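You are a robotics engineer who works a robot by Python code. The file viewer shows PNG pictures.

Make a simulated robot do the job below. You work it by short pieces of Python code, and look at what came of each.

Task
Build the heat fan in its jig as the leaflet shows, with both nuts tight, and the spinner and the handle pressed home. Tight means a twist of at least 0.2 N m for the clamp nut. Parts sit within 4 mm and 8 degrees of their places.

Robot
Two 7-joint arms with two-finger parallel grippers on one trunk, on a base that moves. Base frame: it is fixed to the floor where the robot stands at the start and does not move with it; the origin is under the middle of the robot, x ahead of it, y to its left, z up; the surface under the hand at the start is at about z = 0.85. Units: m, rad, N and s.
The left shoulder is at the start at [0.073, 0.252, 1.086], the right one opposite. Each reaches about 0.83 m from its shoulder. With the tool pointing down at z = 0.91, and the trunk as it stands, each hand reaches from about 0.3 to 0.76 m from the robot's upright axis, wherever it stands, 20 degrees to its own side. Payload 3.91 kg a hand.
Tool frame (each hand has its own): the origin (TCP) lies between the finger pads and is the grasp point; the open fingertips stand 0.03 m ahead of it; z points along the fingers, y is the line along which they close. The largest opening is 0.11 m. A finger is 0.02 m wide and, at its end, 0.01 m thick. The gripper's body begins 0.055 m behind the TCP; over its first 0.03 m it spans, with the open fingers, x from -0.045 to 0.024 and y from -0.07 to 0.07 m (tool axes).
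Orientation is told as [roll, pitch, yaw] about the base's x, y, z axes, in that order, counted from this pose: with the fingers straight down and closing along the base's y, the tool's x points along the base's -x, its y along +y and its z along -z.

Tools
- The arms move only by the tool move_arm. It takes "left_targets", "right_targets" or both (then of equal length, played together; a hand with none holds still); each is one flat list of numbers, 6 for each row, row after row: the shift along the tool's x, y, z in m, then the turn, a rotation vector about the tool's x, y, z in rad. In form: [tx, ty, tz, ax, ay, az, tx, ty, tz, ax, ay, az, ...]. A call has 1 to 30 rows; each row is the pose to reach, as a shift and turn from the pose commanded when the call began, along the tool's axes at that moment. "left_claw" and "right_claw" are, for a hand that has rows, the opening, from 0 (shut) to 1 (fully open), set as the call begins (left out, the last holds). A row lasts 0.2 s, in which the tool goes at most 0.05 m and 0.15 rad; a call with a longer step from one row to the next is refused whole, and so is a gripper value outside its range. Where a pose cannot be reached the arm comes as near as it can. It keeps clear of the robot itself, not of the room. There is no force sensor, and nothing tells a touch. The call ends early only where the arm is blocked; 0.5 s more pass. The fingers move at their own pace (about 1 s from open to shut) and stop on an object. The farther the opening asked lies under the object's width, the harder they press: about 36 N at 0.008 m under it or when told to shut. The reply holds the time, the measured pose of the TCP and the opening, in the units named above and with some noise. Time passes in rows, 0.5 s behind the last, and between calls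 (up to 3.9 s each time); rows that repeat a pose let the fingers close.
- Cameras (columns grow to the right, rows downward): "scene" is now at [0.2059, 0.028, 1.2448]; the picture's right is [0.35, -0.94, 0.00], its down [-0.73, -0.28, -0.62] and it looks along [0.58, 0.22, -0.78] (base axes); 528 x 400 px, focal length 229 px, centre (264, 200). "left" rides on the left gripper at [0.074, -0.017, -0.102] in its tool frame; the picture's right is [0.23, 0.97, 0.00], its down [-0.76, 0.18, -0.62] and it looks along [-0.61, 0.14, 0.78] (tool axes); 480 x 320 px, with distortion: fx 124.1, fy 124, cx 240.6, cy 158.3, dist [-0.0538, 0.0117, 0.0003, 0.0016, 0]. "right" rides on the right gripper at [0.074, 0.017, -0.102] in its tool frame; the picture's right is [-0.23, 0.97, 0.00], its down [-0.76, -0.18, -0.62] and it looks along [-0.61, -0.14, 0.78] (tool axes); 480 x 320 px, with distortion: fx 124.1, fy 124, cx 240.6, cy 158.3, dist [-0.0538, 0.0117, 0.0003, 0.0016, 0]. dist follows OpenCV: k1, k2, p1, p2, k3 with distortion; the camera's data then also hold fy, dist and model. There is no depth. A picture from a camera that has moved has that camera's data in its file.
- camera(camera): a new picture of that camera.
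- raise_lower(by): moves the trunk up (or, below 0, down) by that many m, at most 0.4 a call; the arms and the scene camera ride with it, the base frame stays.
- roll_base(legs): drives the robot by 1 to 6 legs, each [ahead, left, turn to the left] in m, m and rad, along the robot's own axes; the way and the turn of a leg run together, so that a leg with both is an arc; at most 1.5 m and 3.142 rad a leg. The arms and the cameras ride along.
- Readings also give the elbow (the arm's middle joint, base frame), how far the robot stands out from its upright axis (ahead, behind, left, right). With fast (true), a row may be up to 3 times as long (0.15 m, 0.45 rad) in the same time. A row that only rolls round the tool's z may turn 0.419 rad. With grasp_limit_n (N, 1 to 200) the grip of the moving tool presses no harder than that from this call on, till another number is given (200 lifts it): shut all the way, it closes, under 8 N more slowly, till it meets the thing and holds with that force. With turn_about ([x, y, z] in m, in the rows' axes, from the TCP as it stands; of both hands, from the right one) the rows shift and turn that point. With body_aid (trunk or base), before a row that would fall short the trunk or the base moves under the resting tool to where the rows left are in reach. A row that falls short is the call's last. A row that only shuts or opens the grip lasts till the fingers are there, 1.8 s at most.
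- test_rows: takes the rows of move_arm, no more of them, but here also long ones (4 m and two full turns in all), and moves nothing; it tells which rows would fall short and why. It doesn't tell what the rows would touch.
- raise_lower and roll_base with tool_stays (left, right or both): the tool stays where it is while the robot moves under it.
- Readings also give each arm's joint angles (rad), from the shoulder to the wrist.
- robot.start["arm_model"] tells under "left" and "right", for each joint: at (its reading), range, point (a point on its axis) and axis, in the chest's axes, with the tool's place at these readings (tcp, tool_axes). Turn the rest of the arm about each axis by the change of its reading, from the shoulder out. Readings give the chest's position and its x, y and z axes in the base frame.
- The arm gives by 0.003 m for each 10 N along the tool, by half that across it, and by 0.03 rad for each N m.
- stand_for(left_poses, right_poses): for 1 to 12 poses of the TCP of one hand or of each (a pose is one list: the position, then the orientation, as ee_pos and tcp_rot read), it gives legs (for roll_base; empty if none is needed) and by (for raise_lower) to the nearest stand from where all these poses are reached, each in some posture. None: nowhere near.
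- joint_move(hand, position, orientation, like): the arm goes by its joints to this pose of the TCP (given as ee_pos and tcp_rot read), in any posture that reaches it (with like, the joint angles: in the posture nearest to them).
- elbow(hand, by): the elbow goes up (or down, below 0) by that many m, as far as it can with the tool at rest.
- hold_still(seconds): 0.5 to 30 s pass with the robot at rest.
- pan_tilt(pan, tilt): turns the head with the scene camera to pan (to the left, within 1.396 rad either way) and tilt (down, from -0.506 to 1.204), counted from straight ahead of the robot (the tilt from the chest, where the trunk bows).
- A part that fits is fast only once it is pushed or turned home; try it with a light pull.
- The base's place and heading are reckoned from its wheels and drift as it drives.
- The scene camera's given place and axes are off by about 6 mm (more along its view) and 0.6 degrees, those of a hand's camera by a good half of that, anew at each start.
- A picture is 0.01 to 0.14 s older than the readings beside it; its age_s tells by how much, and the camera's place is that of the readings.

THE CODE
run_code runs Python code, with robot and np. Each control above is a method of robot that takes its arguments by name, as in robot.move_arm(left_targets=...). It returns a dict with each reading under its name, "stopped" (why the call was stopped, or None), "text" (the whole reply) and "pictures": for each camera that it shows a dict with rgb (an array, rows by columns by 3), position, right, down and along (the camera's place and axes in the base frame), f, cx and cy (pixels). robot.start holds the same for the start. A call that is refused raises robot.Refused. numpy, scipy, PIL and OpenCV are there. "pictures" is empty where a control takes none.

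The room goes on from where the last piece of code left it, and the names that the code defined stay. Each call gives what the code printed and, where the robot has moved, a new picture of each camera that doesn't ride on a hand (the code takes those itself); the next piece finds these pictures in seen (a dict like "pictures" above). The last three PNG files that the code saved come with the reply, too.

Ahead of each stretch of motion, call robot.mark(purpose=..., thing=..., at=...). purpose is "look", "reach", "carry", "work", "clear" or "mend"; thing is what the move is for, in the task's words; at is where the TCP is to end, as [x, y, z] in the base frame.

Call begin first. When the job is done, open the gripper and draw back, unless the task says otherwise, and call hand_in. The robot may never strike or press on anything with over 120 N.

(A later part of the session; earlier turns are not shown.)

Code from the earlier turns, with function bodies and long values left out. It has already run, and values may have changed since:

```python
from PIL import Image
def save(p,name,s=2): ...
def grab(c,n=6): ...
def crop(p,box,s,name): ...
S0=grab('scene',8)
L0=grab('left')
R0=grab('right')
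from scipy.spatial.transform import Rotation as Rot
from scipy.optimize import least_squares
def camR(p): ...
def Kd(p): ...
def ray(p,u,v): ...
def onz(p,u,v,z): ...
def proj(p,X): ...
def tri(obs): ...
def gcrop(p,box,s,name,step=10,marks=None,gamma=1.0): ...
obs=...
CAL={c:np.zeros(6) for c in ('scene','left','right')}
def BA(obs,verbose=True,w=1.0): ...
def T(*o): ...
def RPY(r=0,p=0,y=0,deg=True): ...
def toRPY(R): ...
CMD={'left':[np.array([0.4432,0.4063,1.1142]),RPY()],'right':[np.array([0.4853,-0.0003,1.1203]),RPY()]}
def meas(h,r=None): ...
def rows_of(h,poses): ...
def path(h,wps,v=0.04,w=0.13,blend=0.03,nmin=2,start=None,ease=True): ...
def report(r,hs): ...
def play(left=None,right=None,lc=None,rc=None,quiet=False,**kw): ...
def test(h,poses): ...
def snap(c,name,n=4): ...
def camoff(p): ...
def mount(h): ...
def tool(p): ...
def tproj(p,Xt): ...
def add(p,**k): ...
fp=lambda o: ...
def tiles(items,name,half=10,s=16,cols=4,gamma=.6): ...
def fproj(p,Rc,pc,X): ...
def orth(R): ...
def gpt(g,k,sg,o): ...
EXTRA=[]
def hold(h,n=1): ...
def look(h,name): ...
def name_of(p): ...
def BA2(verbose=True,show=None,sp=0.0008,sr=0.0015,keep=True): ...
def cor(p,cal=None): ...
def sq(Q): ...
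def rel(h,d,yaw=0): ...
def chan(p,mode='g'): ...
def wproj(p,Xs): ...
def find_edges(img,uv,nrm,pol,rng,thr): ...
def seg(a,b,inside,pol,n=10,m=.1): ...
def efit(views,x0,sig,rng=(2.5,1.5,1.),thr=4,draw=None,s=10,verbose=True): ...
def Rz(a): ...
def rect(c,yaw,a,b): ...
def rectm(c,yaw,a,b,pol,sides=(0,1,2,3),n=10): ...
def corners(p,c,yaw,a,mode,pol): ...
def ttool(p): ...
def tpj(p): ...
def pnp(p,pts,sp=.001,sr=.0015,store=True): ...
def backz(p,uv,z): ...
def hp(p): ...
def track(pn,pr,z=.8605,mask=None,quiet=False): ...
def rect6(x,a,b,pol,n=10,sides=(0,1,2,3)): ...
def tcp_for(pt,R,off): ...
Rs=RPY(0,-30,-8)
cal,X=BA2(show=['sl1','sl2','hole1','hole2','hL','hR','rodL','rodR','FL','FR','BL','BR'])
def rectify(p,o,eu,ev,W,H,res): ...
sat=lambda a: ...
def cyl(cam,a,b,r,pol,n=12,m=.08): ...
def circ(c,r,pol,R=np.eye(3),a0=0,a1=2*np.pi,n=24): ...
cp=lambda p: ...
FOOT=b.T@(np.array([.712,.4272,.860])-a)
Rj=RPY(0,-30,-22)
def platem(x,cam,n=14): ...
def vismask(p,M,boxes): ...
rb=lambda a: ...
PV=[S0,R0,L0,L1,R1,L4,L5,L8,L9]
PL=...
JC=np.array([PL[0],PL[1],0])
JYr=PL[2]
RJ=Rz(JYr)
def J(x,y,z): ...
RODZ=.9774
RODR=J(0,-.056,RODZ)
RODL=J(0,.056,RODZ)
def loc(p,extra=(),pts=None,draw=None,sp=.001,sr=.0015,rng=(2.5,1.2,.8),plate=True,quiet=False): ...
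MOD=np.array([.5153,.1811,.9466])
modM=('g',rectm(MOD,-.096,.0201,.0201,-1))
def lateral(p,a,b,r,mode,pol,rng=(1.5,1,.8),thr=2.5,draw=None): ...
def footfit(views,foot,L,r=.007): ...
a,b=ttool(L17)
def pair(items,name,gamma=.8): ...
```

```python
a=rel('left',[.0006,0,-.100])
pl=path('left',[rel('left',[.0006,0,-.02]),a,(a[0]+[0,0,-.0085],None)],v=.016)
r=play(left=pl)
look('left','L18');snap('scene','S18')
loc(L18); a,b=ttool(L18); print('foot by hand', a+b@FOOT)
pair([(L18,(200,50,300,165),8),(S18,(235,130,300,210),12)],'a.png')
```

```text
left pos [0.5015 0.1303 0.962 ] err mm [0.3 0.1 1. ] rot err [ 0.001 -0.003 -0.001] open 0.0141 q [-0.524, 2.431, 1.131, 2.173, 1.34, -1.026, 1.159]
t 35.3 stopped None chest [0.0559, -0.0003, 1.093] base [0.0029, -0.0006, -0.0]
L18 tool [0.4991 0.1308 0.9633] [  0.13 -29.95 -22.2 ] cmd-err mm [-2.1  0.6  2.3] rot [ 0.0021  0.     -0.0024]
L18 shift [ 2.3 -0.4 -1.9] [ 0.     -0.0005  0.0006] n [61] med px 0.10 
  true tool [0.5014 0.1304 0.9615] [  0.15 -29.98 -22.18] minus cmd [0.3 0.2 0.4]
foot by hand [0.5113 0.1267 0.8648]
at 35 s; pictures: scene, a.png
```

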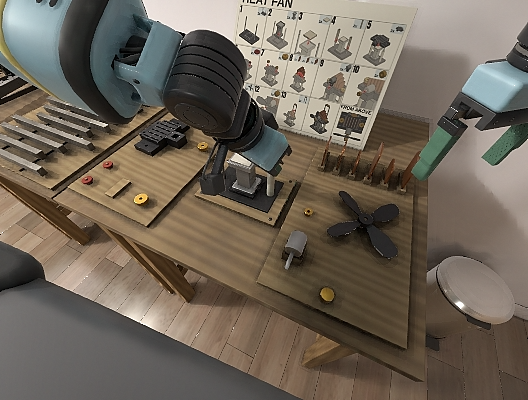

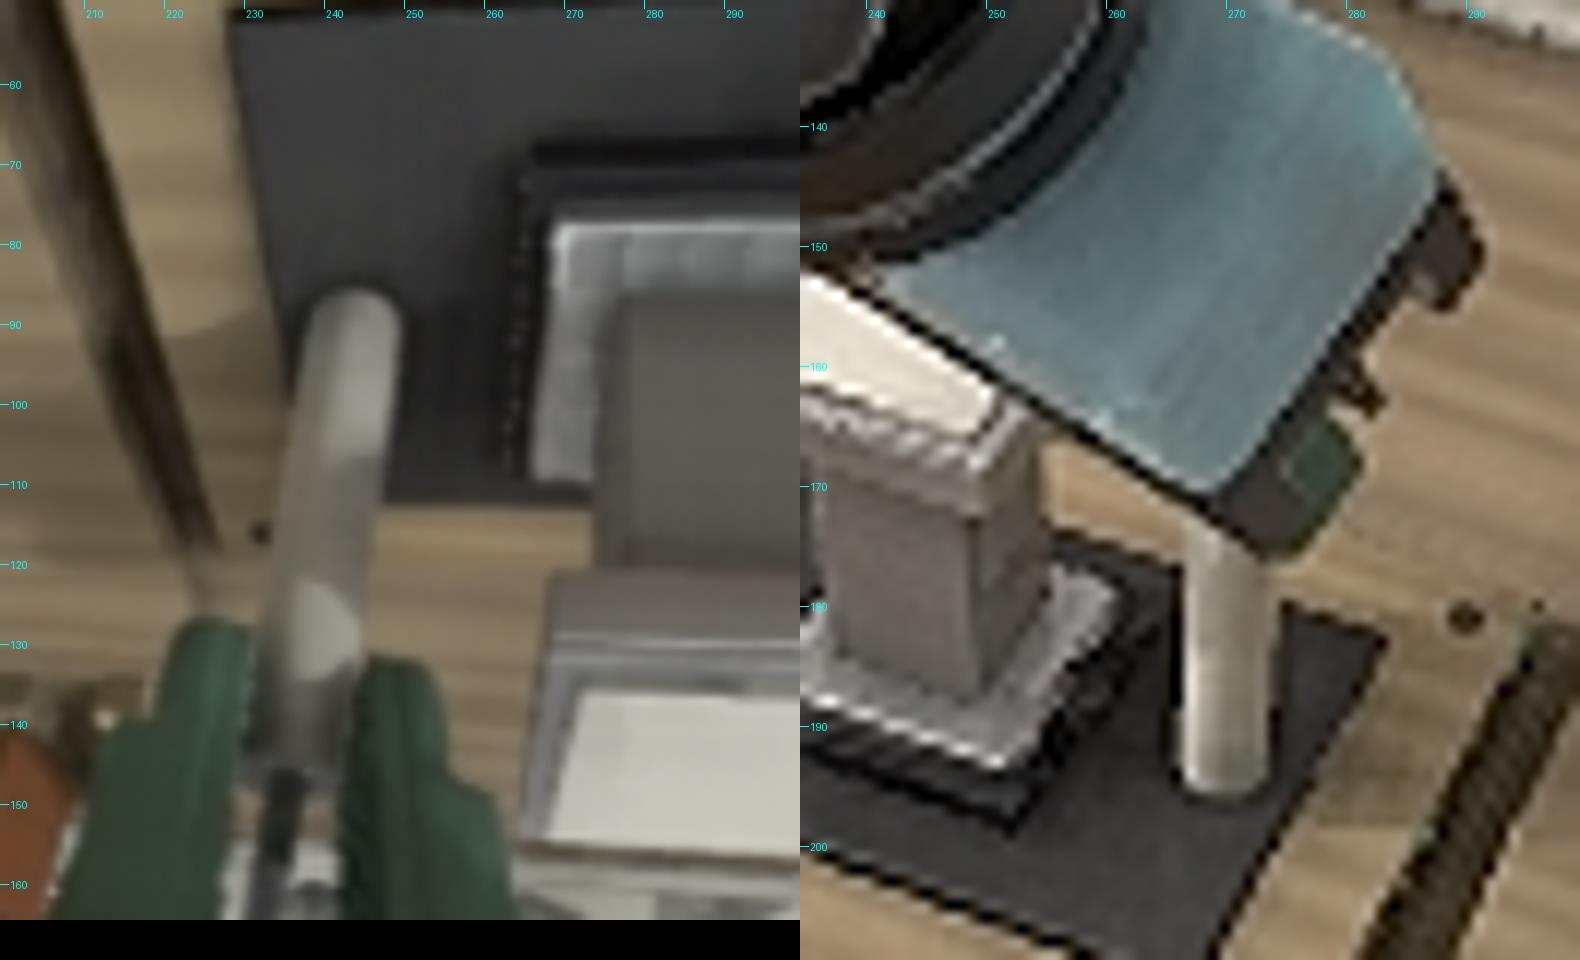

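```python
print(T((L13,274.3,142.4),(L14,284.4,155.7),(S0,172.4,86),(R0,417.7,149.2)), onz(cor(L14),284.5,95,.86), onz(cor(L14),244,85.7,.86))
robot.mark(purpose='clear',thing='sleeve',at=[.49,.135,1.03])
r=play(left=hold('left'),lc=0.023,quiet=True)
g1=tcp_for([.7175,.4823,.939],Rs,[0,0,.02])+[.0015,0,.0005]
c=CMD['left'][0]
pl=path('left',[(c+[-.012,.005,.075],None),([.53,.30,1.05],RPY(0,-30,-15)),(g1+[-.07,.01,.06],Rs),(g1+[-.02,.003,.022],Rs)],blend=.03)[:-1]
pl+=path('left',[(g1,Rs)],start=pl[-1],v=.012,ease=False)
robot.mark(purpose='reach',thing='sleeve',at=g1.tolist())
r=play(left=pl,lc=0.030)
look('left','L19');snap('scene','S19')
pair([(L19,(170,60,290,170),9),(S19,(235,130,290,210),10)],'a.png')
```

```text
(array([0.7164, 0.4813, 0.9457]), [array([-0.3, -0.1]), array([-0. , -0.1]), array([-0.4, -0.1]), array([-0.3,  0.2])]) [0.7103 0.4814 0.86  ] [0.7049 0.4267 0.86  ]
left pos [0.7081 0.4847 0.9548] err mm [-1.  1. -2.] rot err [-0.008  0.003  0.   ] open 0.0301 q [-0.766, 2.285, 1.134, 0.96, 1.906, -0.967, -0.106]
t 40.0 stopped None chest [0.0553, 0.0009, 1.0959] base [0.0029, -0.0006, -0.0]
L19 tool [0.7089 0.4851 0.9558] [ -0.38 -29.75  -7.86] cmd-err mm [-0.2  1.5 -1. ] rot [-0.0051  0.0051 -0.0009]
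at 40 s; pictures: scene, a.png
```

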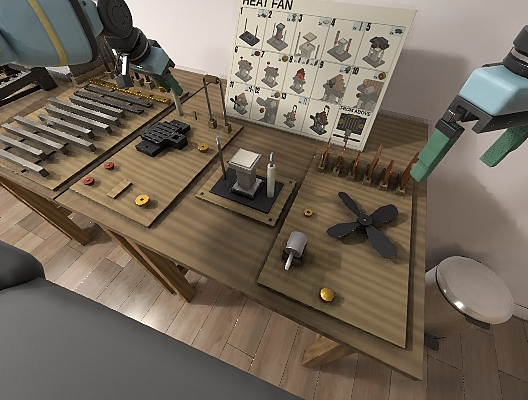

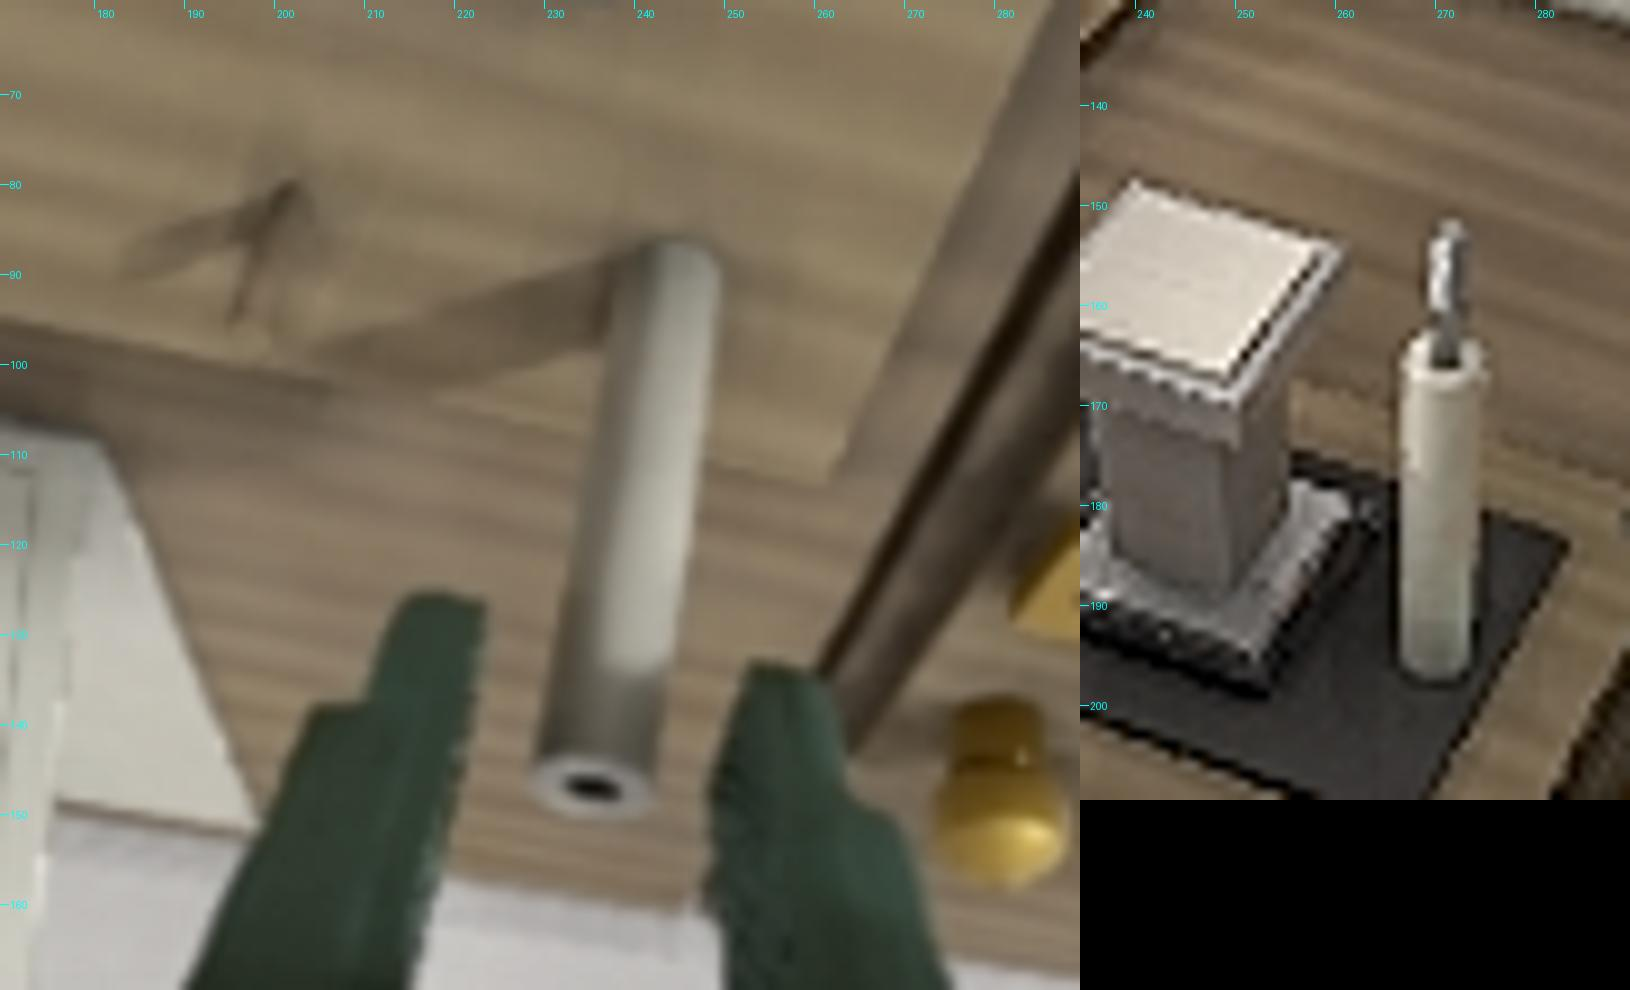

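```python
r=play(left=hold('left'),lc=0.0,grasp_limit_n=20)
look('left','L20')
h=tcp_for(RODL+[0,0,.007],Rj,FOOT); c=CMD['left'][0]
pl=path('left',[(c+[0,0,.04],None)],v=.02,ease=True)[:-1]
pl=pl+path('left',[(c+[0,0,.075],None),([.60,.42,1.10],RPY(0,-30,-14)),([h[0],h[1],1.12],Rj),(h,Rj)],start=pl[-1],blend=.03)
robot.mark(purpose='carry',thing='sleeve',at=(h-[0,0,.121]).tolist())
r=play(left=pl)
look('left','L21');snap('scene','S21');snap('right','R21')
loc(L21,[modM]); loc(S21); loc(R21)
a,b=ttool(L21); print('foot by hand', (a+b@FOOT-RODL)*1e3)
footfit([(L21,'g',-1),(S21,'g',-1),(R21,'g',0)],RODL+[0,0,.008],.04)
pair([(L21,(220,60,270,155),10),(S21,(195,90,235,165),12),(R21,(380,160,430,220),12)],'a.png')
pair([(L15,(225,75,260,155),12),(L16,(225,75,260,155),12),(L20,(225,75,260,155),12),(L21,(225,75,260,155),12)],'b.png')
```

```text
left pos [0.708  0.4844 0.9549] err mm [-1.1  0.7 -1.9] rot err [-0.004  0.001 -0.001] open 0.0143 q [-0.766, 2.283, 1.133, 0.963, 1.904, -0.963, -0.105]
t 41.2 stopped None chest [0.0552, 0.0009, 1.0959] base [0.0029, -0.0006, -0.0]
L20 tool [0.7088 0.4849 0.9563] [ -0.28 -29.92  -7.86] cmd-err mm [-0.3  1.2 -0.5] rot [-0.004   0.002   0.0001]
left pos [0.51   0.2418 1.079 ] err mm [-0.5  0.2 -2. ] rot err [0.001 0.006 0.003] open 0.0142 q [-0.284, 2.142, 1.176, 2.049, 1.723, -1.197, 0.653]
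t 44.8 stopped None chest [0.0554, -0.0003, 1.0967] base [0.0029, -0.0006, -0.0]
L21 tool [0.5108 0.2434 1.0803] [ -0.06 -29.7  -21.69] cmd-err mm [ 0.4  1.7 -0.7] rot [0.0011 0.0053 0.0048]
L21 shift [ 0.2  0.1 -1. ] [-0.0046 -0.0004 -0.002 ] n [61, 40] med px 0.16 
  true tool [0.511  0.243  1.0795] [ -0.33 -29.81 -21.67] minus cmd [ 0.5  1.3 -1.5]
S21 shift [0.1 0.1 0.2] [ 0.0008  0.0001 -0.0005] n [69] med px 0.06 
R21 shift [-0.3  0.6  0.1] [ 0.      0.0004 -0.0007] n [62] med px 0.06 
  true tool [ 0.5286 -0.1399  1.0401] [-0.01  0.02 34.89] minus cmd [-0.6  1.1 -0.2]
foot by hand [0.0375 1.0422 5.4256]
L21 normal [0.29 0.96 0.  ] foot,top,r mm [0.15 0.83 7.63]
S21 normal [-0.56  0.83  0.  ] foot,top,r mm [ 0.07 -0.4   7.97]
R21 normal [-0.99  0.16  0.  ] foot,top,r mm [ 0.67 -1.56  7.86]
foot off mm [-0.45  0.1 ] top off [1.58 0.47] res [-0.19  0.26 -0.2 ]
at 45 s; pictures: scene, a.png, b.png
```

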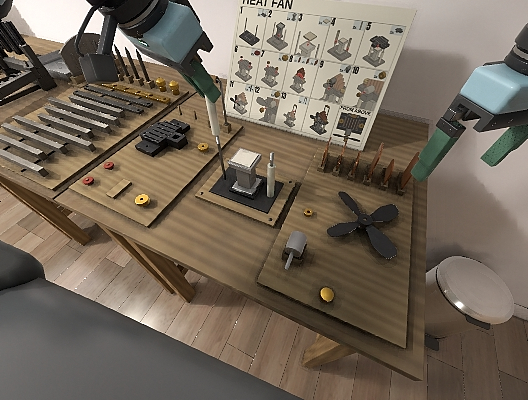

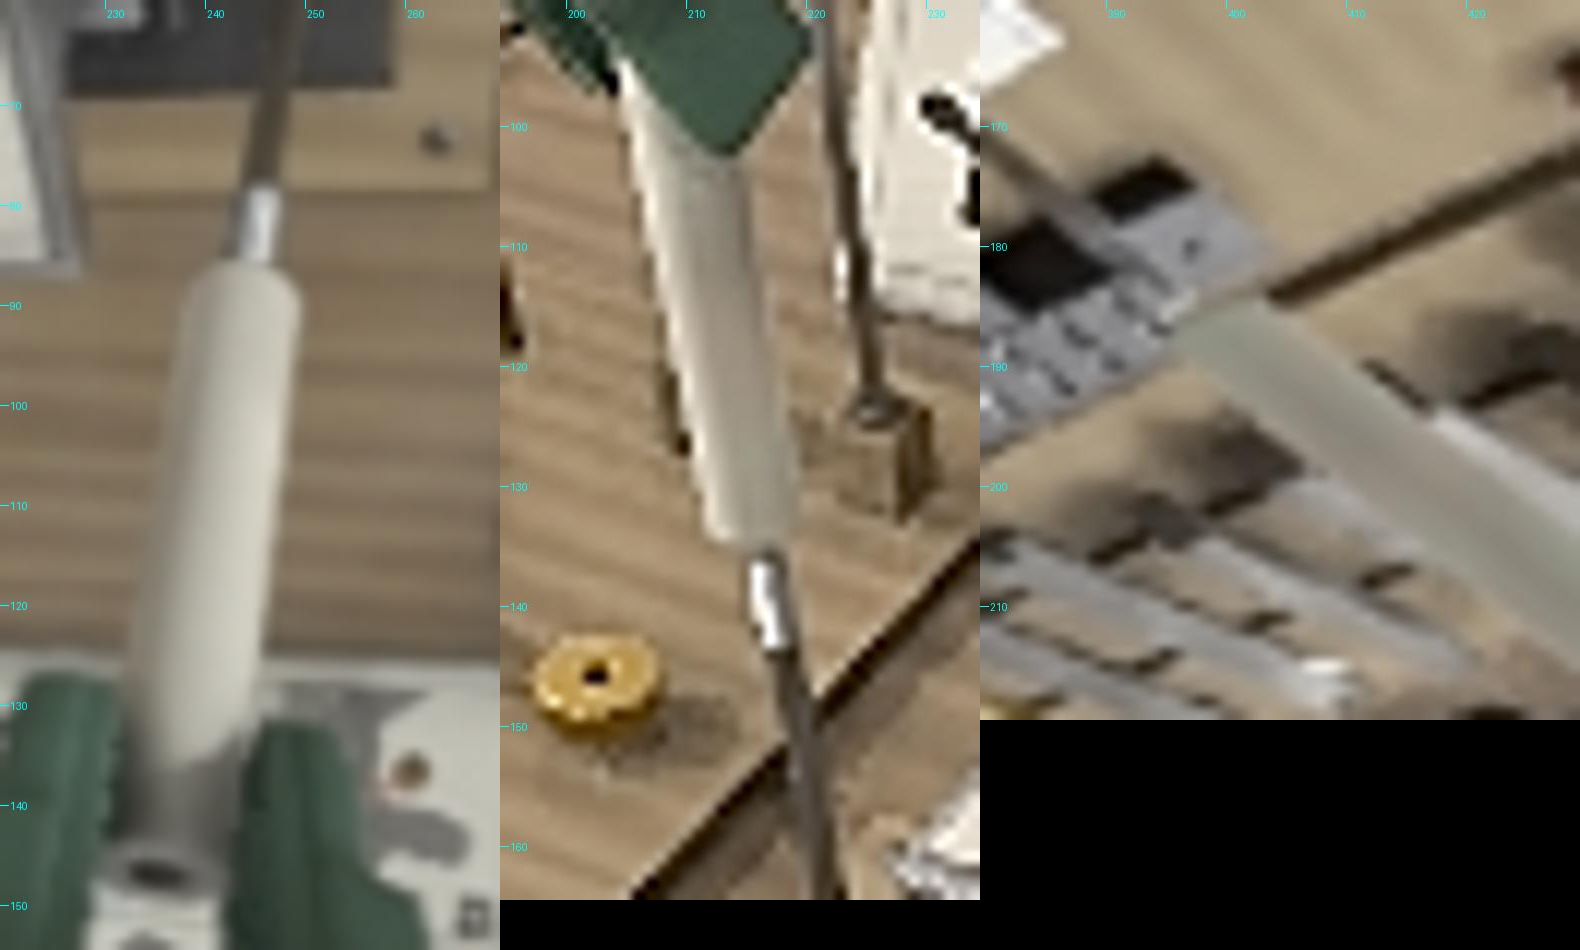

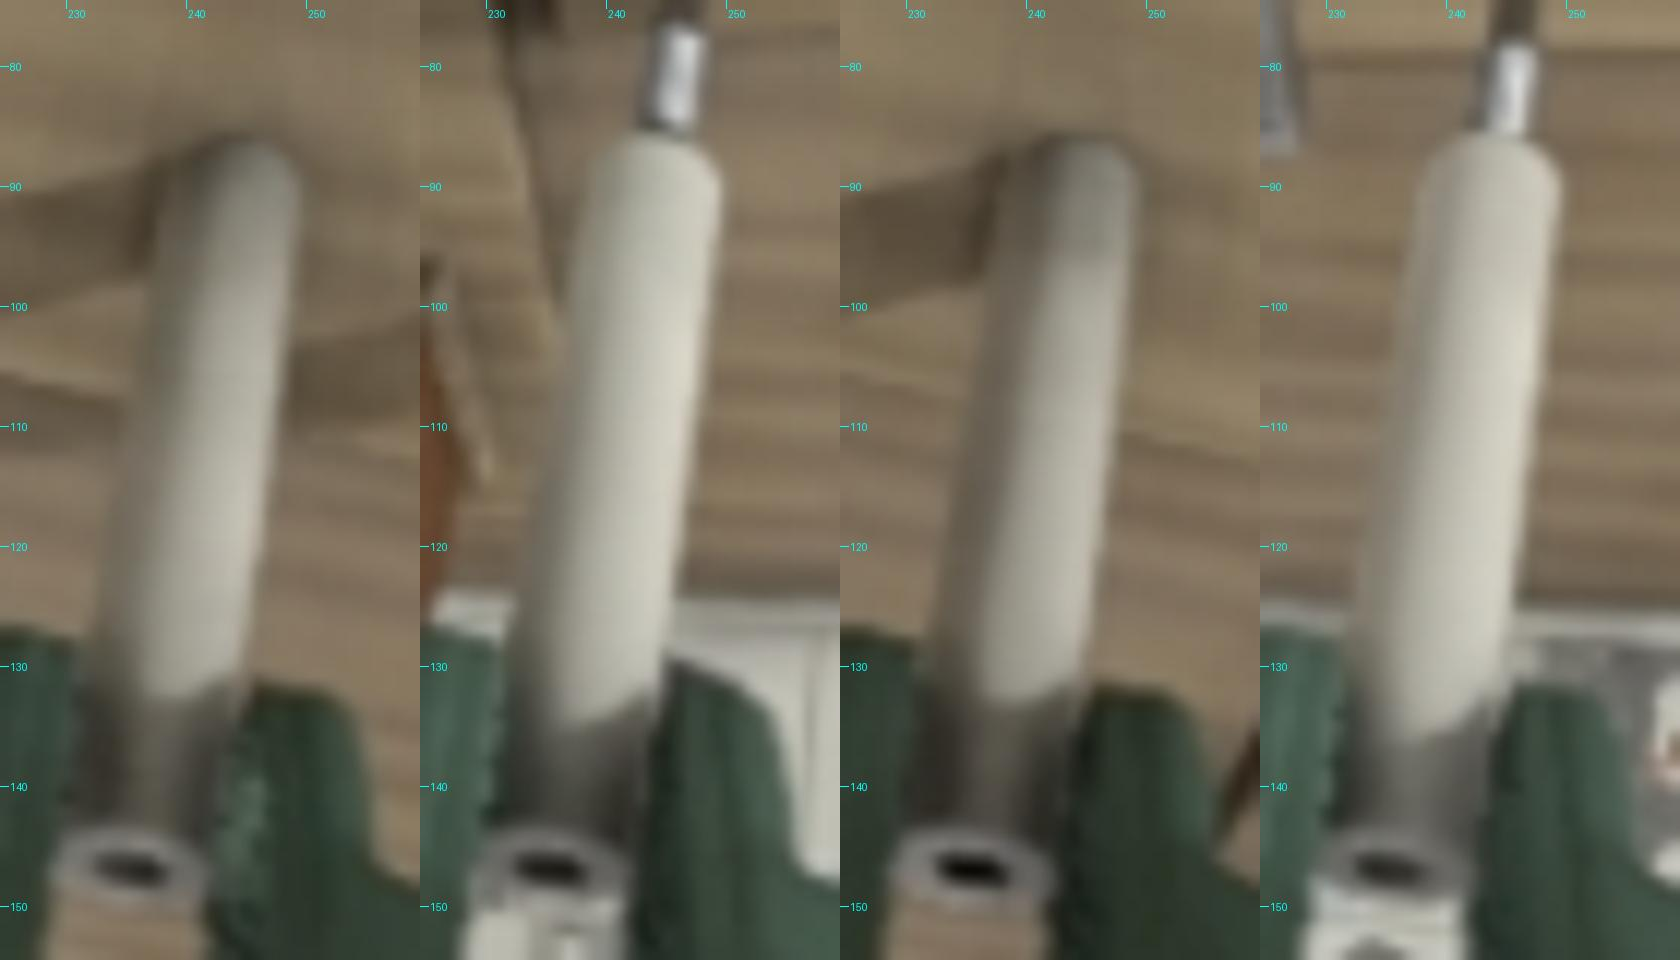

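```python
a=rel('left',[.0002,-.0005,-.003])
r=play(left=path('left',[a,(a[0]+[0,0,-.008],None)],v=.004))
look('left','L22');snap('scene','S22')
loc(L22,[modM]); a,b=ttool(L22); d=(a+b@FOOT-RODL)*1e3; print('foot by hand',d)
pair([(L22,(220,60,270,155),10),(S22,(195,90,235,165),12)],'a.png')
```

```text
left pos [0.5091 0.2404 1.069 ] err mm [-1.6 -0.7 -1. ] rot err [-0.001  0.002  0.005] open 0.0142 q [-0.295, 2.136, 1.164, 2.068, 1.7, -1.178, 0.667]
t 45.9 stopped None chest [0.0554, -0.0002, 1.0967] base [0.0029, -0.0006, -0.0]
L22 tool [0.5099 0.242  1.0713] [ -0.06 -29.76 -21.67] cmd-err mm [-0.8  0.8  1.3] rot [0.0007 0.0042 0.0052]
L22 shift [-1.   1.4 -1.8] [-0.0048 -0.0071 -0.0037] n [60, 40] med px 0.18 
  true tool [0.5092 0.2427 1.0704] [ -0.18 -30.24 -21.83] minus cmd [-1.5  1.5  0.4]
foot by hand [-0.9754  0.6402 -3.5542]
at 46 s; pictures: scene, a.png
```

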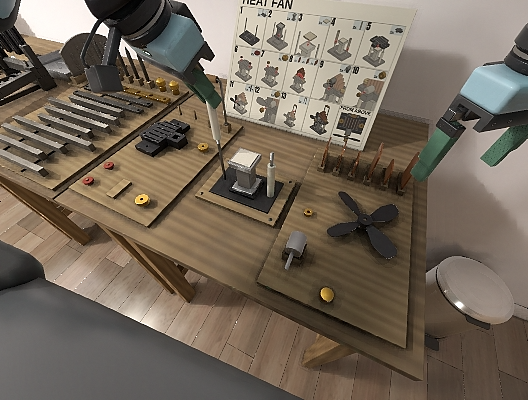

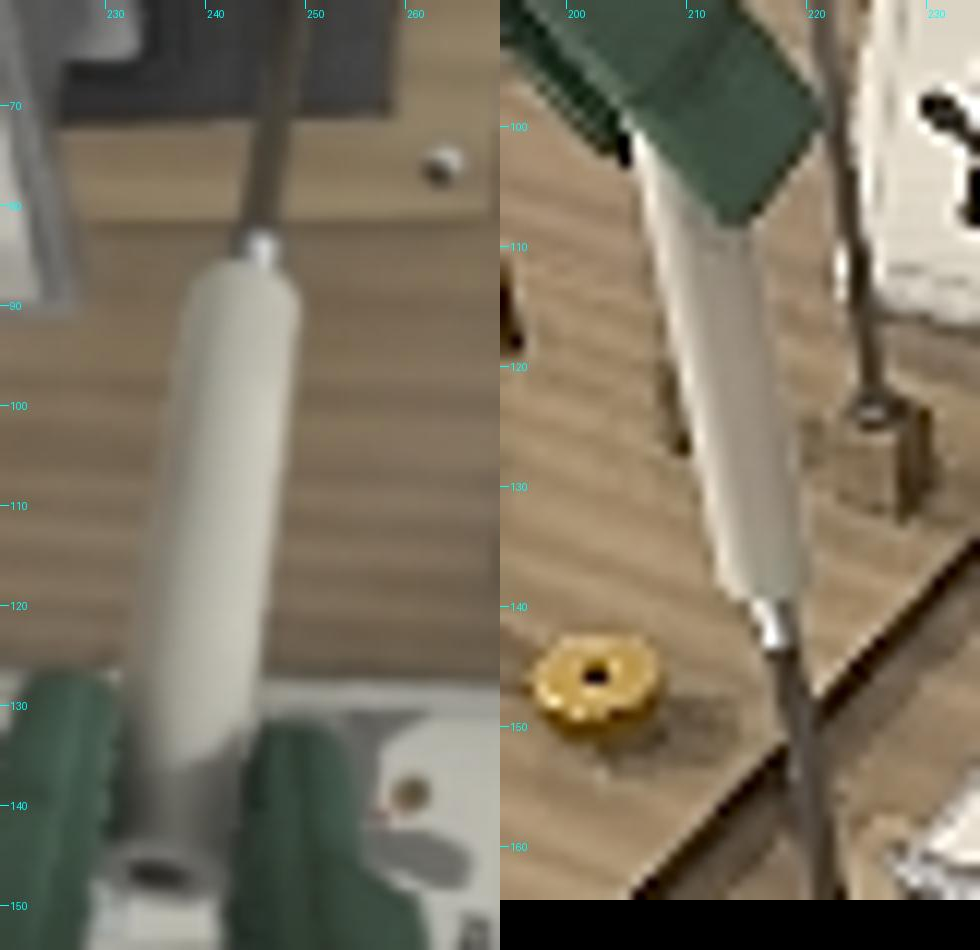

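```python
a=rel('left',[.0007,-.0004,-.101])
r=play(left=path('left',[rel('left',[.0007,-.0004,-.02]),a,(a[0]+[0,0,-.0085],None)],v=.016))
look('left','L23');loc(L23); a,b=ttool(L23); ft=a+b@FOOT; print('foot by hand',ft)
assert ft[2]<.867
robot.mark(purpose='clear',thing='sleeve',at=[.50,.247,1.03])
r=play(left=hold('left'),lc=0.023,quiet=True)
c=CMD['left'][0]
pl=path('left',[(c+[-.012,.005,.07],None),([.56,.39,1.03],RPY(0,-8,-12)),([.598,.447,.965],RPY(0,0,-9.2))],blend=.03)
play(left=pl[:3],quiet=True)
robot.mark(purpose='reach',thing='heat sink head',at=[.598,.447,.895])
r=play(left=pl[3:],lc=0.11)
look('left','L24');snap('scene','S24')
gcrop(L24,(160,60,320,190),10,'a.png',marks=proj(cor(L24),list(X.values())),gamma=.5)
gcrop(S24,(195,120,295,220),10,'b.png')
```

```text
left pos [0.5107 0.2403 0.9621] err mm [-0.7 -0.4  1.6] rot err [0.001 0.003 0.006] open 0.0142 q [-0.459, 2.117, 1.03, 2.169, 1.414, -0.991, 0.812]
t 48.0 stopped None chest [0.0567, 0.0018, 1.095] base [0.0029, -0.0006, -0.0]
L23 tool [0.5116 0.2401 0.9619] [ -0.09 -29.77 -21.72] cmd-err mm [ 0.2 -0.6  1.4] rot [0.0002 0.0043 0.0042]
L23 shift [-0.  -0.4 -1. ] [ 0.0021 -0.0018  0.0001] n [62] med px 0.12 
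  true tool [0.5116 0.2398 0.961 ] [  0.08 -29.82 -21.8 ] minus cmd [ 0.3 -0.9  0.5]
foot by hand [0.5212 0.2361 0.8643]
left pos [0.5955 0.4475 0.9647] err mm [-2.5  0.5 -0.3] rot err [-0.001  0.003  0.002] open 0.1099 q [-0.592, 2.276, 0.998, 1.194, 1.918, -1.477, 0.07]
t 51.4 stopped None chest [0.0549, 0.0007, 1.0978] base [0.0029, -0.0006, -0.0]
L24 tool [0.5958 0.4474 0.9651] [-0.11  0.25 -8.99] cmd-err mm [-2.2  0.4  0.1] rot [-0.0013  0.0047  0.0037]
at 51 s; pictures: scene, a.png, b.png
```

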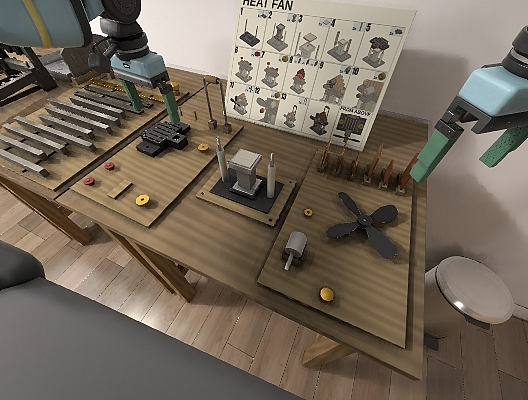

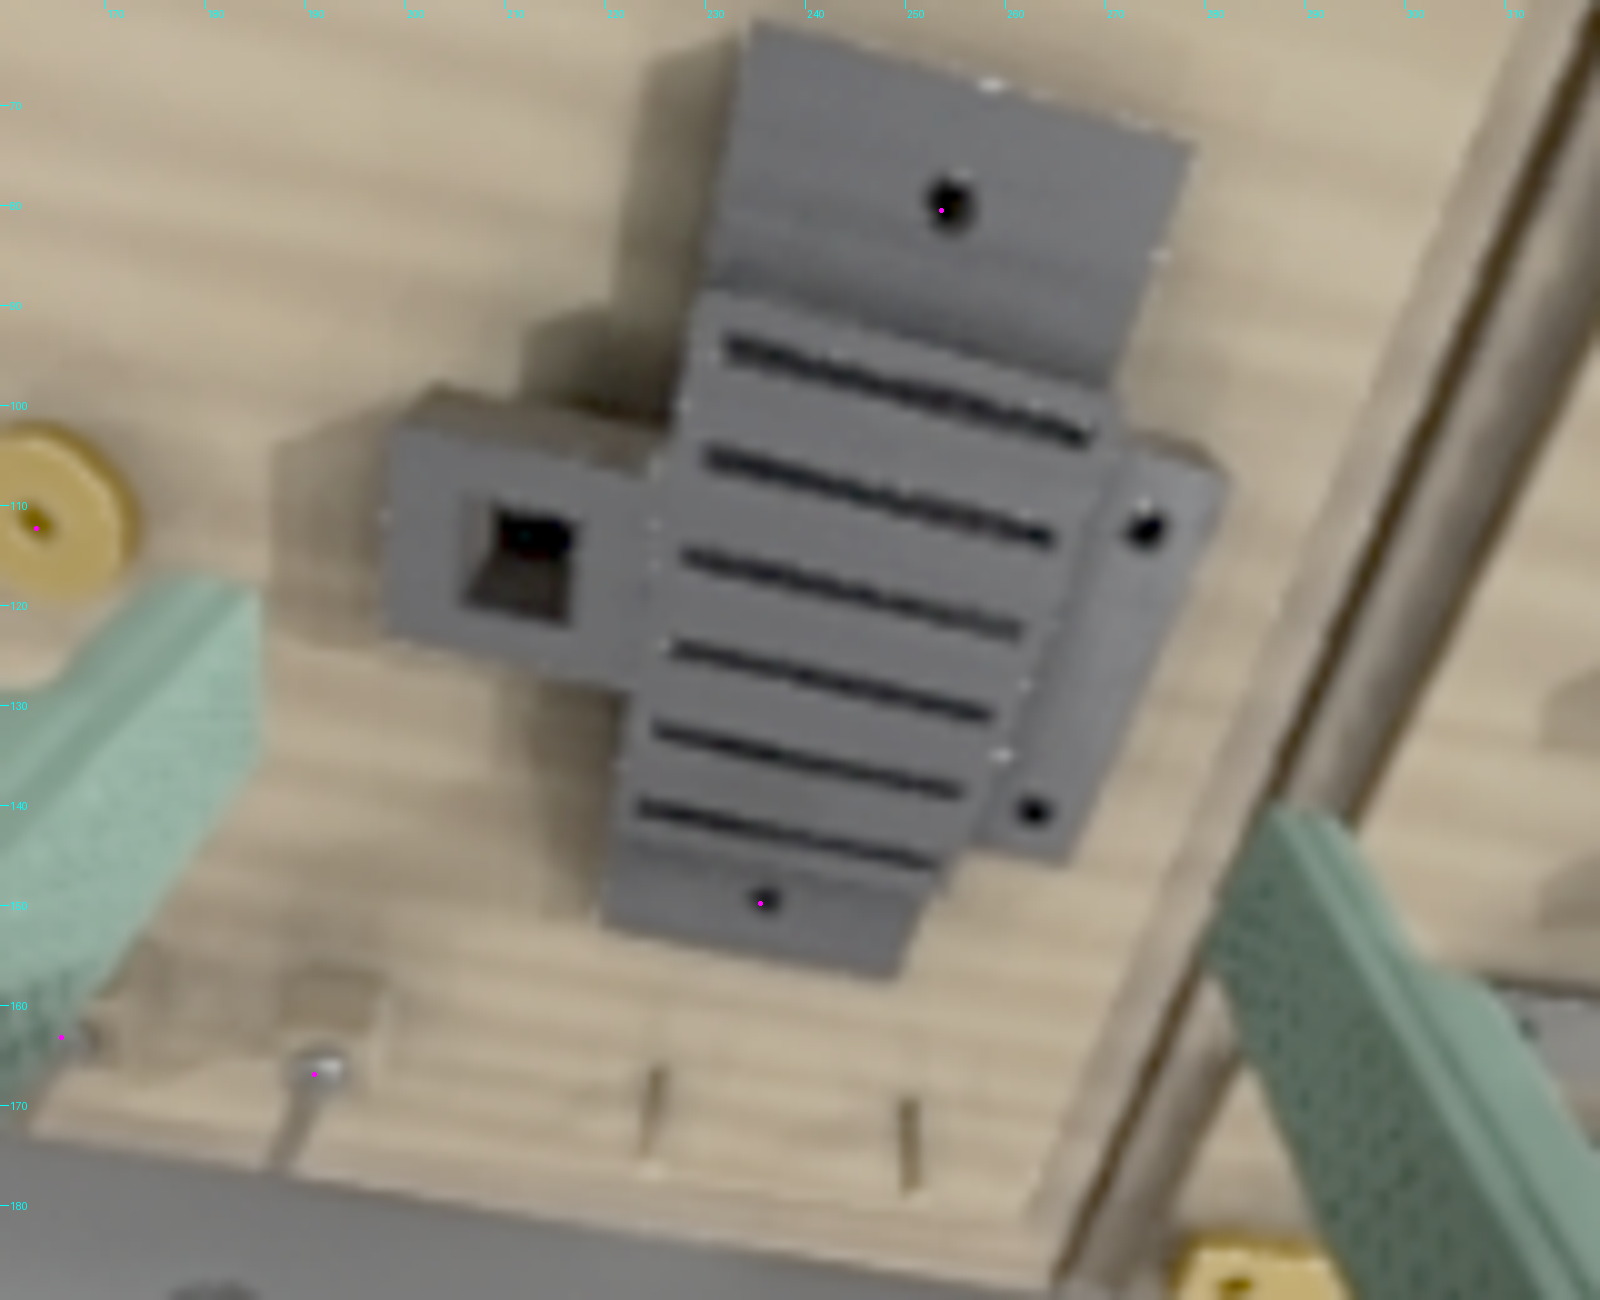

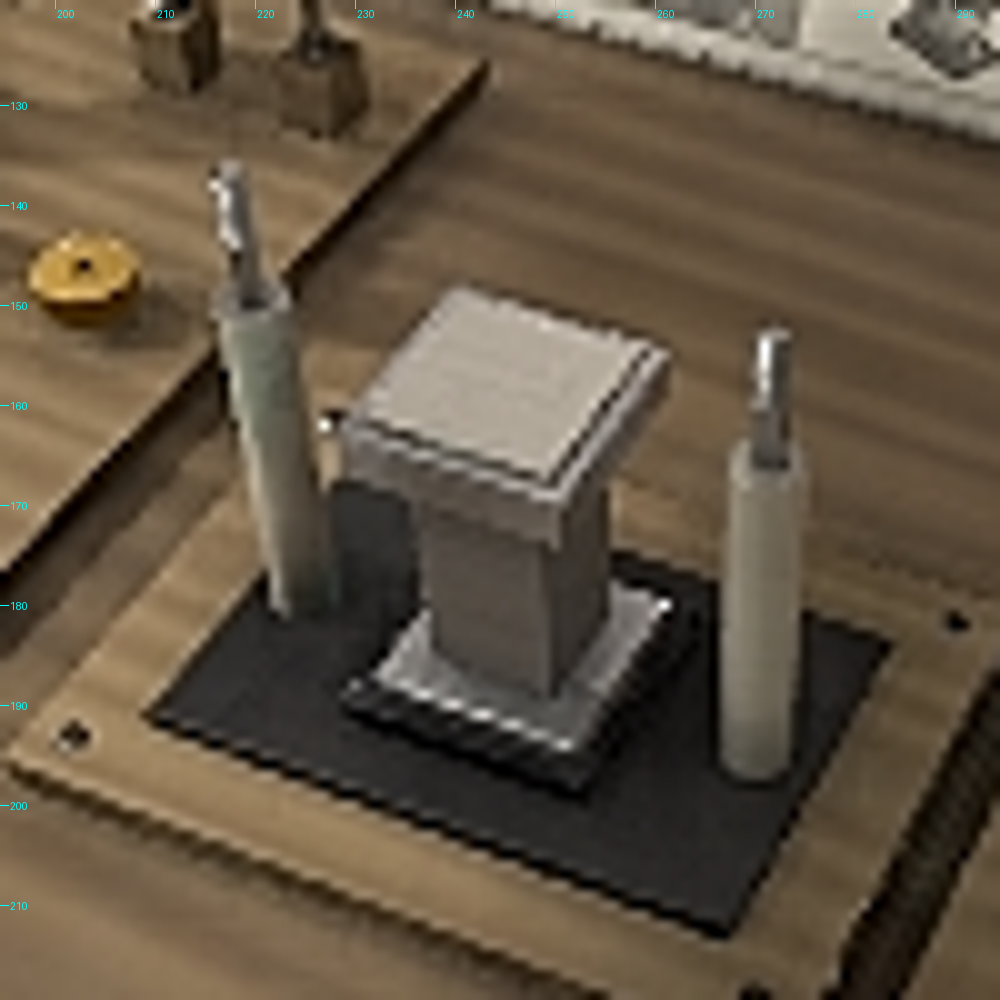

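```python
def px(box,s,x,y): return (box[0]+x/s-.5,box[1]+y/s-.5)
B=(160,60); f=lambda x,y:px(B,10,x,y)
obs['hole2']=[o for o in obs['hole2'] if o[0] is not S0]
add(L24,hole1=f(950,205),hole2=f(764,900),hh1=f(1146,530),hh2=f(1034,811),sock=f(519,561),nut2=f(36,525),hL=f(320,1070),bo1=f(388,426),bo2=f(378,634),s6a=f(636,806),s6b=f(940,866),s5a=f(652,729),s5b=f(965,793),ear3=f(895,982),ear4=f(598,925),lug2=f(1067,865))
add(S0,sock=(175.6,136.2),bo1=(176.8,142.2),bo2=(185.5,136),hh1=(144.3,132.3),hh2=(158.8,122.8))
add(L13,hh2=(312.8,35.2),s6a=(241.8,29.5),s6b=(293.5,48.2),s5a=(245.5,6.5),s5b=(302.2,28.8),ear3=(278.3,74.5),ear4=(232.3,59.5),lug2=(314.3,51.3))
add(L4,sock=(339.9,172.9)); add(R0,sock=(392.1,105.7),hh1=(433.3,92.9)); add(L1,hh1=(236.6,164.1),hh2=(225.9,176.8)); add(L2,hh1=(234.2,177.9))
EXTRA.clear(); EXTRA.append(lambda D:np.r_[(np.linalg.norm(D['hole1']-D['hole2'])-.112)/.0003,(D['hole1'][2]-D['hole2'][2])/.0002,(D['hh1'][2]-D['hh2'][2])/.0002,(D['ear3'][2]-D['hole2'][2])/.0003,(D['ear4'][2]-D['hole2'][2])/.0003,[(D[k][2]-D['s6a'][2])/.0002 for k in('s6b','s5a','s5b')]])
EXTRA.append(lambda D:np.r_[(D['rodL']-RODL)/.0003,(D['rodR']-RODR)/.0003])
cal,X2=BA2(show=['hole1','hole2','hh1','hh2','sock','bo1','bo2','s6a','s6b','s5a','s5b','ear3','ear4','lug2','nut2','rodL','rodR'])
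```

```text
S0 shift mm [ 0.1 -0.  -0. ] rot [-0.     -0.0001 -0.0003]
L0 shift mm [-0.5  0.5  0.5] rot [ 0.0007  0.0005 -0.0004]
R0 shift mm [0.6 0.7 0.5] rot [ 0.0002 -0.0006  0.0001]
L1 shift mm [0.3 0.2 0.2] rot [0.0005 0.001  0.    ]
R1 shift mm [ 0.5  0.2 -0.2] rot [0.0009 0.0004 0.0003]
L4 shift mm [ 0.3 -1.   0.1] rot [0.0006 0.0004 0.002 ]
L5 shift mm [-0.2 -0.7 -0.5] rot [-0.0011  0.0005  0.0003]
L8 shift mm [-1.1 -0.  -0.1] rot [-0.0001  0.0004  0.0001]
L9 shift mm [-0.3 -0.1 -0.4] rot [-0.0021 -0.0015 -0.0015]
L2 shift mm [-0.1  0.1  0.6] rot [ 0.     -0.0008 -0.0001]
L6 shift mm [ 0.   0.8 -0.1] rot [ 0.0004 -0.0001  0.0003]
L24 shift mm [ 0.5 -0.3  0.2] rot [ 0.0003 -0.001  -0.0002]
L13 shift mm [ 0.6 -0.7 -1.3] rot [ 0.0004  0.0006 -0.0007]
L14 shift mm [-0.5 -0.   0.3] rot [-0.     -0.      0.0001]
scene [ 0.0008 -0.0008  0.0076  0.0024  0.0064  0.0045] sd [0.0012 0.0012 0.0012 0.0025 0.0024 0.0019]
left [ 0.0037  0.0008  0.0101 -0.0015  0.0018 -0.0017] sd [0.0002 0.0004 0.0004 0.0019 0.0012 0.001 ]
right [ 0.0039  0.0007 -0.0029 -0.0045  0.006   0.0023] sd [0.0003 0.0004 0.0005 0.002  0.0014 0.0012]
g [ 0.0234 -0.0658  0.0464  0.0255  0.0097  0.0011  0.0287  0.    ] cost 117.67549155643663 526
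rodL [0.5203 0.2378 0.9772] [0.2 0.2 0.3] (0.1 -0.1) (-0.3 0.3) (0.1 -0.3) (-0.2 0.2) (-0.1 -0.2) (0.2 -0.1)
rodR [0.5114 0.1259 0.9776] [0.2 0.2 0.3] (0.0 0.1) (-0.4 -0.0) (0.1 0.3) (-0.2 -0.0) (-0.0 0.1) (0.1 -0.0) (0.2 -0.2)
nut2 [0.5945 0.3339 0.8744] [0.4 0.3 0.5] (0.2 0.0) (0.2 -0.1) (-0.2 0.2) (0.0 0.1) (0.3 -0.0) (-0.2 0.2) (0.1 -0.1) (0.1 0.1) (-0.0 0.1) (-0.1 -0.3) (0.1 -0.1)
hole1 [0.5447 0.4649 0.8749] [0.5 0.5 0.6] (-0.2 -0.1) (0.0 -0.3) (0.1 0.0) (-0.1 -0.1) (0.3 0.1) (-0.3 -0.1)
hole2 [0.655  0.4473 0.875 ] [0.5 0.4 0.6] (0.1 -0.2) (0.0 0.1) (0.3 0.0) (-1.0 -0.2) (-0.0 -0.1) (0.1 0.0) (-0.0 0.2)
hh1 [0.5818 0.4978 0.8819] [0.6 0.5 0.7] (-0.0 0.1) (-0.0 -0.0) (0.2 0.2) (0.0 0.3) (-0.2 -0.1)
hh2 [0.6291 0.4901 0.882 ] [0.6 0.5 0.7] (-0.8 0.5) (-0.2 -0.4) (-0.3 0.0) (0.1 0.2)
sock [0.5924 0.4088 0.8845] [0.5 0.5 0.6] (-0.1 0.4) (-0.2 0.0) (0.3 0.1) (-0.1 0.1)
bo1 [0.5745 0.3925 0.8846] [0.6 0.5 0.8] (0.2 -0.2) (0.1 -0.1)
bo2 [0.6047 0.387  0.8839] [0.6 0.5 0.9] (0.1 -0.2) (0.1 -0.1)
s6a [0.6308 0.4261 0.8856] [0.9 0.5 1.7] (0.4 -0.0) (-0.2 -0.0)
s6b [0.6391 0.4764 0.8856] [1.  0.6 1.7] (0.2 0.2) (-0.1 -0.1)
s5a [0.6167 0.4282 0.8856] [0.8 0.4 1.7] (0.0 -0.2) (-0.0 0.0)
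s5b [0.6247 0.4778 0.8856] [0.9 0.6 1.7] (-0.2 0.1) (0.1 -0.0)
ear3 [0.6726 0.4731 0.875 ] [0.7 0.5 0.6] (0.1 0.3) (-0.0 -0.1)
ear4 [0.6626 0.4164 0.875 ] [0.6 0.5 0.6] (-0.3 -0.1) (0.2 0.0)
lug2 [0.6427 0.5002 0.8768] [1.5 1.2 3. ] (0.3 0.2) (-0.1 -0.1)
at 51 s; pictures: none, as the robot has not moved
```

```python
CAL.update(cal); X.update(X2)
HC=(X['hole1']+X['hole2'])/2; d=X['hole2']-X['hole1']; HY=np.arctan2(d[1],d[0]); RH=Rz(HY); print(HC,np.degrees(HY))
H=lambda w:np.round((RH.T@(w-HC))*1e3,1)
for k in ('hh1','hh2','sock','bo1','bo2','ear3','ear4'): print(k,H(X[k]))
q=cor(L24)
for n,(x,y),z in [('lug1',(1230,482),.882),('lug2',(1067,865),.882),('ear1',(752,17),.875),('ear2',(1197,145),.875),('blk1',(700,288),.885),('blk2',(1122,390),.885),('sk1',(467,495),.885),('sk2',(581,513),.885),('sk3',(570,629),.885),('sk4',(458,607),.885),('bossfoot',(437,383),.86),('lugfoot',(1195,445),.86)]: print(n,H(onz(q,*f(x,y),z)))
for a,b in [((722,346),(1093,440)),((702,455),(1058,540)),((681,554),(1022,634)),((668,646),(995,717)),((652,729),(965,793)),((636,806),(940,866))]: print(H(onz(q,*f(*a),.885)),H(onz(q,*f(*b),.885)))
print(ttool(L24)[0])
pair([(S0,(125,110,200,165),11),(L4,(315,135,400,200),9)],'a.png',gamma=.45)
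```

```text
[0.5998 0.4561 0.8749] -9.076121116026652
hh1 [-24.4  38.4   7. ]
hh2 [23.6 38.2  7.1]
sock [  0.1 -47.8   9.5]
bo1 [-15.  -66.8   9.7]
bo2 [ 15.7 -67.4   9. ]
ear3 [69.2 28.3  0. ]
ear4 [ 68.3 -29.3   0.1]
lug1 [-33.4  47.6   7.1]
lug2 [32.1 47.7  7.1]
ear1 [-69.4 -28.6   0.1]
ear2 [-69.7  28.6   0.1]
blk1 [-40.6 -28.8  10.1]
blk2 [-41.6  27.5  10.1]
sk1 [ -8.  -55.6  10.1]
sk2 [ -9.  -39.8  10.1]
sk3 [  8.3 -39.3  10.1]
sk4 [  8.6 -55.8  10.1]
bossfoot [-15.  -66.2 -14.9]
lugfoot [-32.8  48.4 -14.9]
[-34.6 -24.8  10.1] [-34.7  26.   10.1]
[-20.5 -24.8  10.1] [-20.7  26.1  10.1]
[ -6.5 -25.2  10.1] [-6.3 25.8 10.1]
[  7.6 -24.8  10.1] [ 7.4 26.2 10.1]
[ 21.6 -25.   10.1] [21.2 25.8 10.1]
[ 35.8 -25.3  10.1] [35.5 25.9 10.1]
[0.5964 0.4471 0.9654]
at 51 s; pictures: a.png
```

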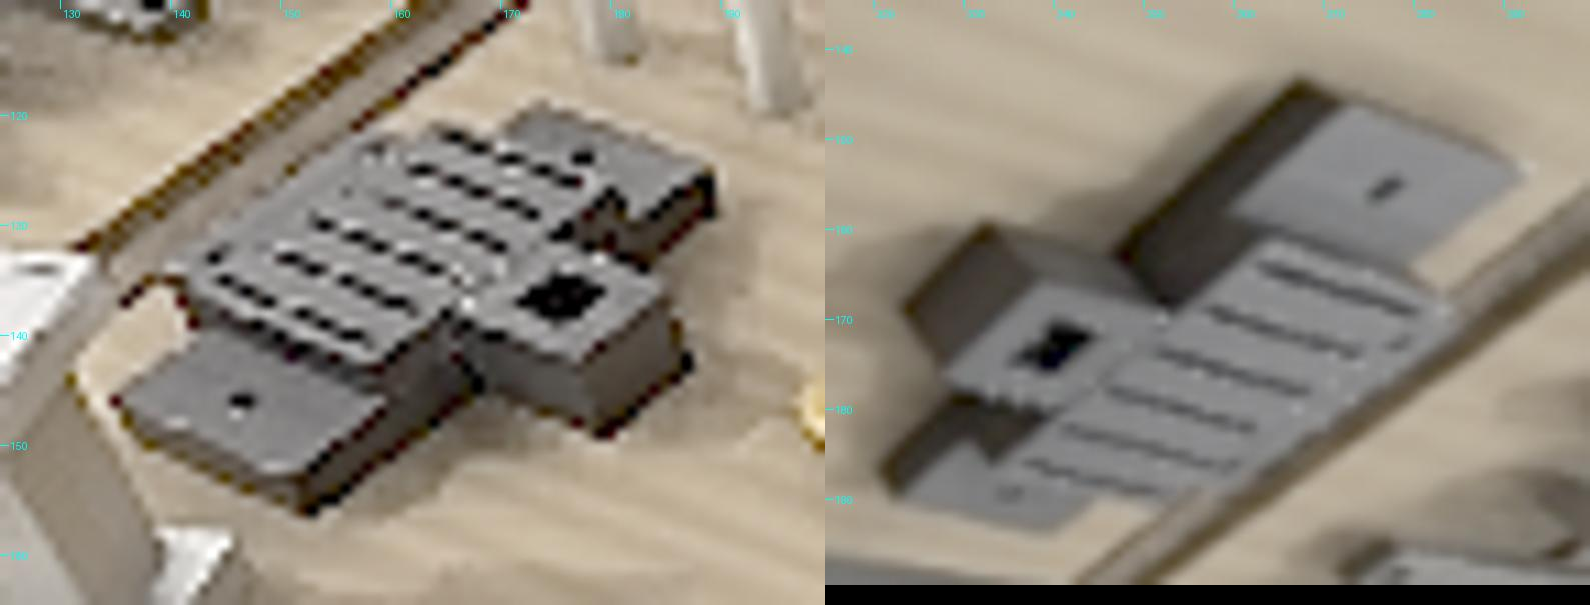

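```python
Rh=RPY(0,0,np.degrees(HY)); g=HC+RH@[.029,.00945,0]; g[2]=.8935; print(g)
robot.mark(purpose='reach',thing='heat sink head',at=g.tolist())
gc=g+[.001,0,0]
r=play(left=path('left',[(gc+[0,0,.035],Rh),(gc,Rh)],v=.022,blend=.012),lc=0.094,grasp_limit_n=200)
look('left','L25')
gcrop(L25,(140,20,340,190),8,'a.png',marks=proj(cor(L25),list(X.values())),gamma=.5)
```

```text
[0.6299 0.4608 0.8935]
left pos [0.6286 0.4609 0.893 ] err mm [-2.3  0.1 -0.5] rot err [ 0.     0.003 -0.001] open 0.094 q [-0.785, 2.377, 1.0, 0.958, 1.953, -1.365, -0.058]
t 52.9 stopped None chest [0.0548, 0.0007, 1.0978] base [0.0029, -0.0006, -0.0]
L25 tool [0.6302 0.4615 0.8937] [-0.01  0.27 -9.07] cmd-err mm [-0.8  0.6  0.2] rot [0.0005 0.0046 0.0001]
at 53 s; pictures: scene, a.png
```

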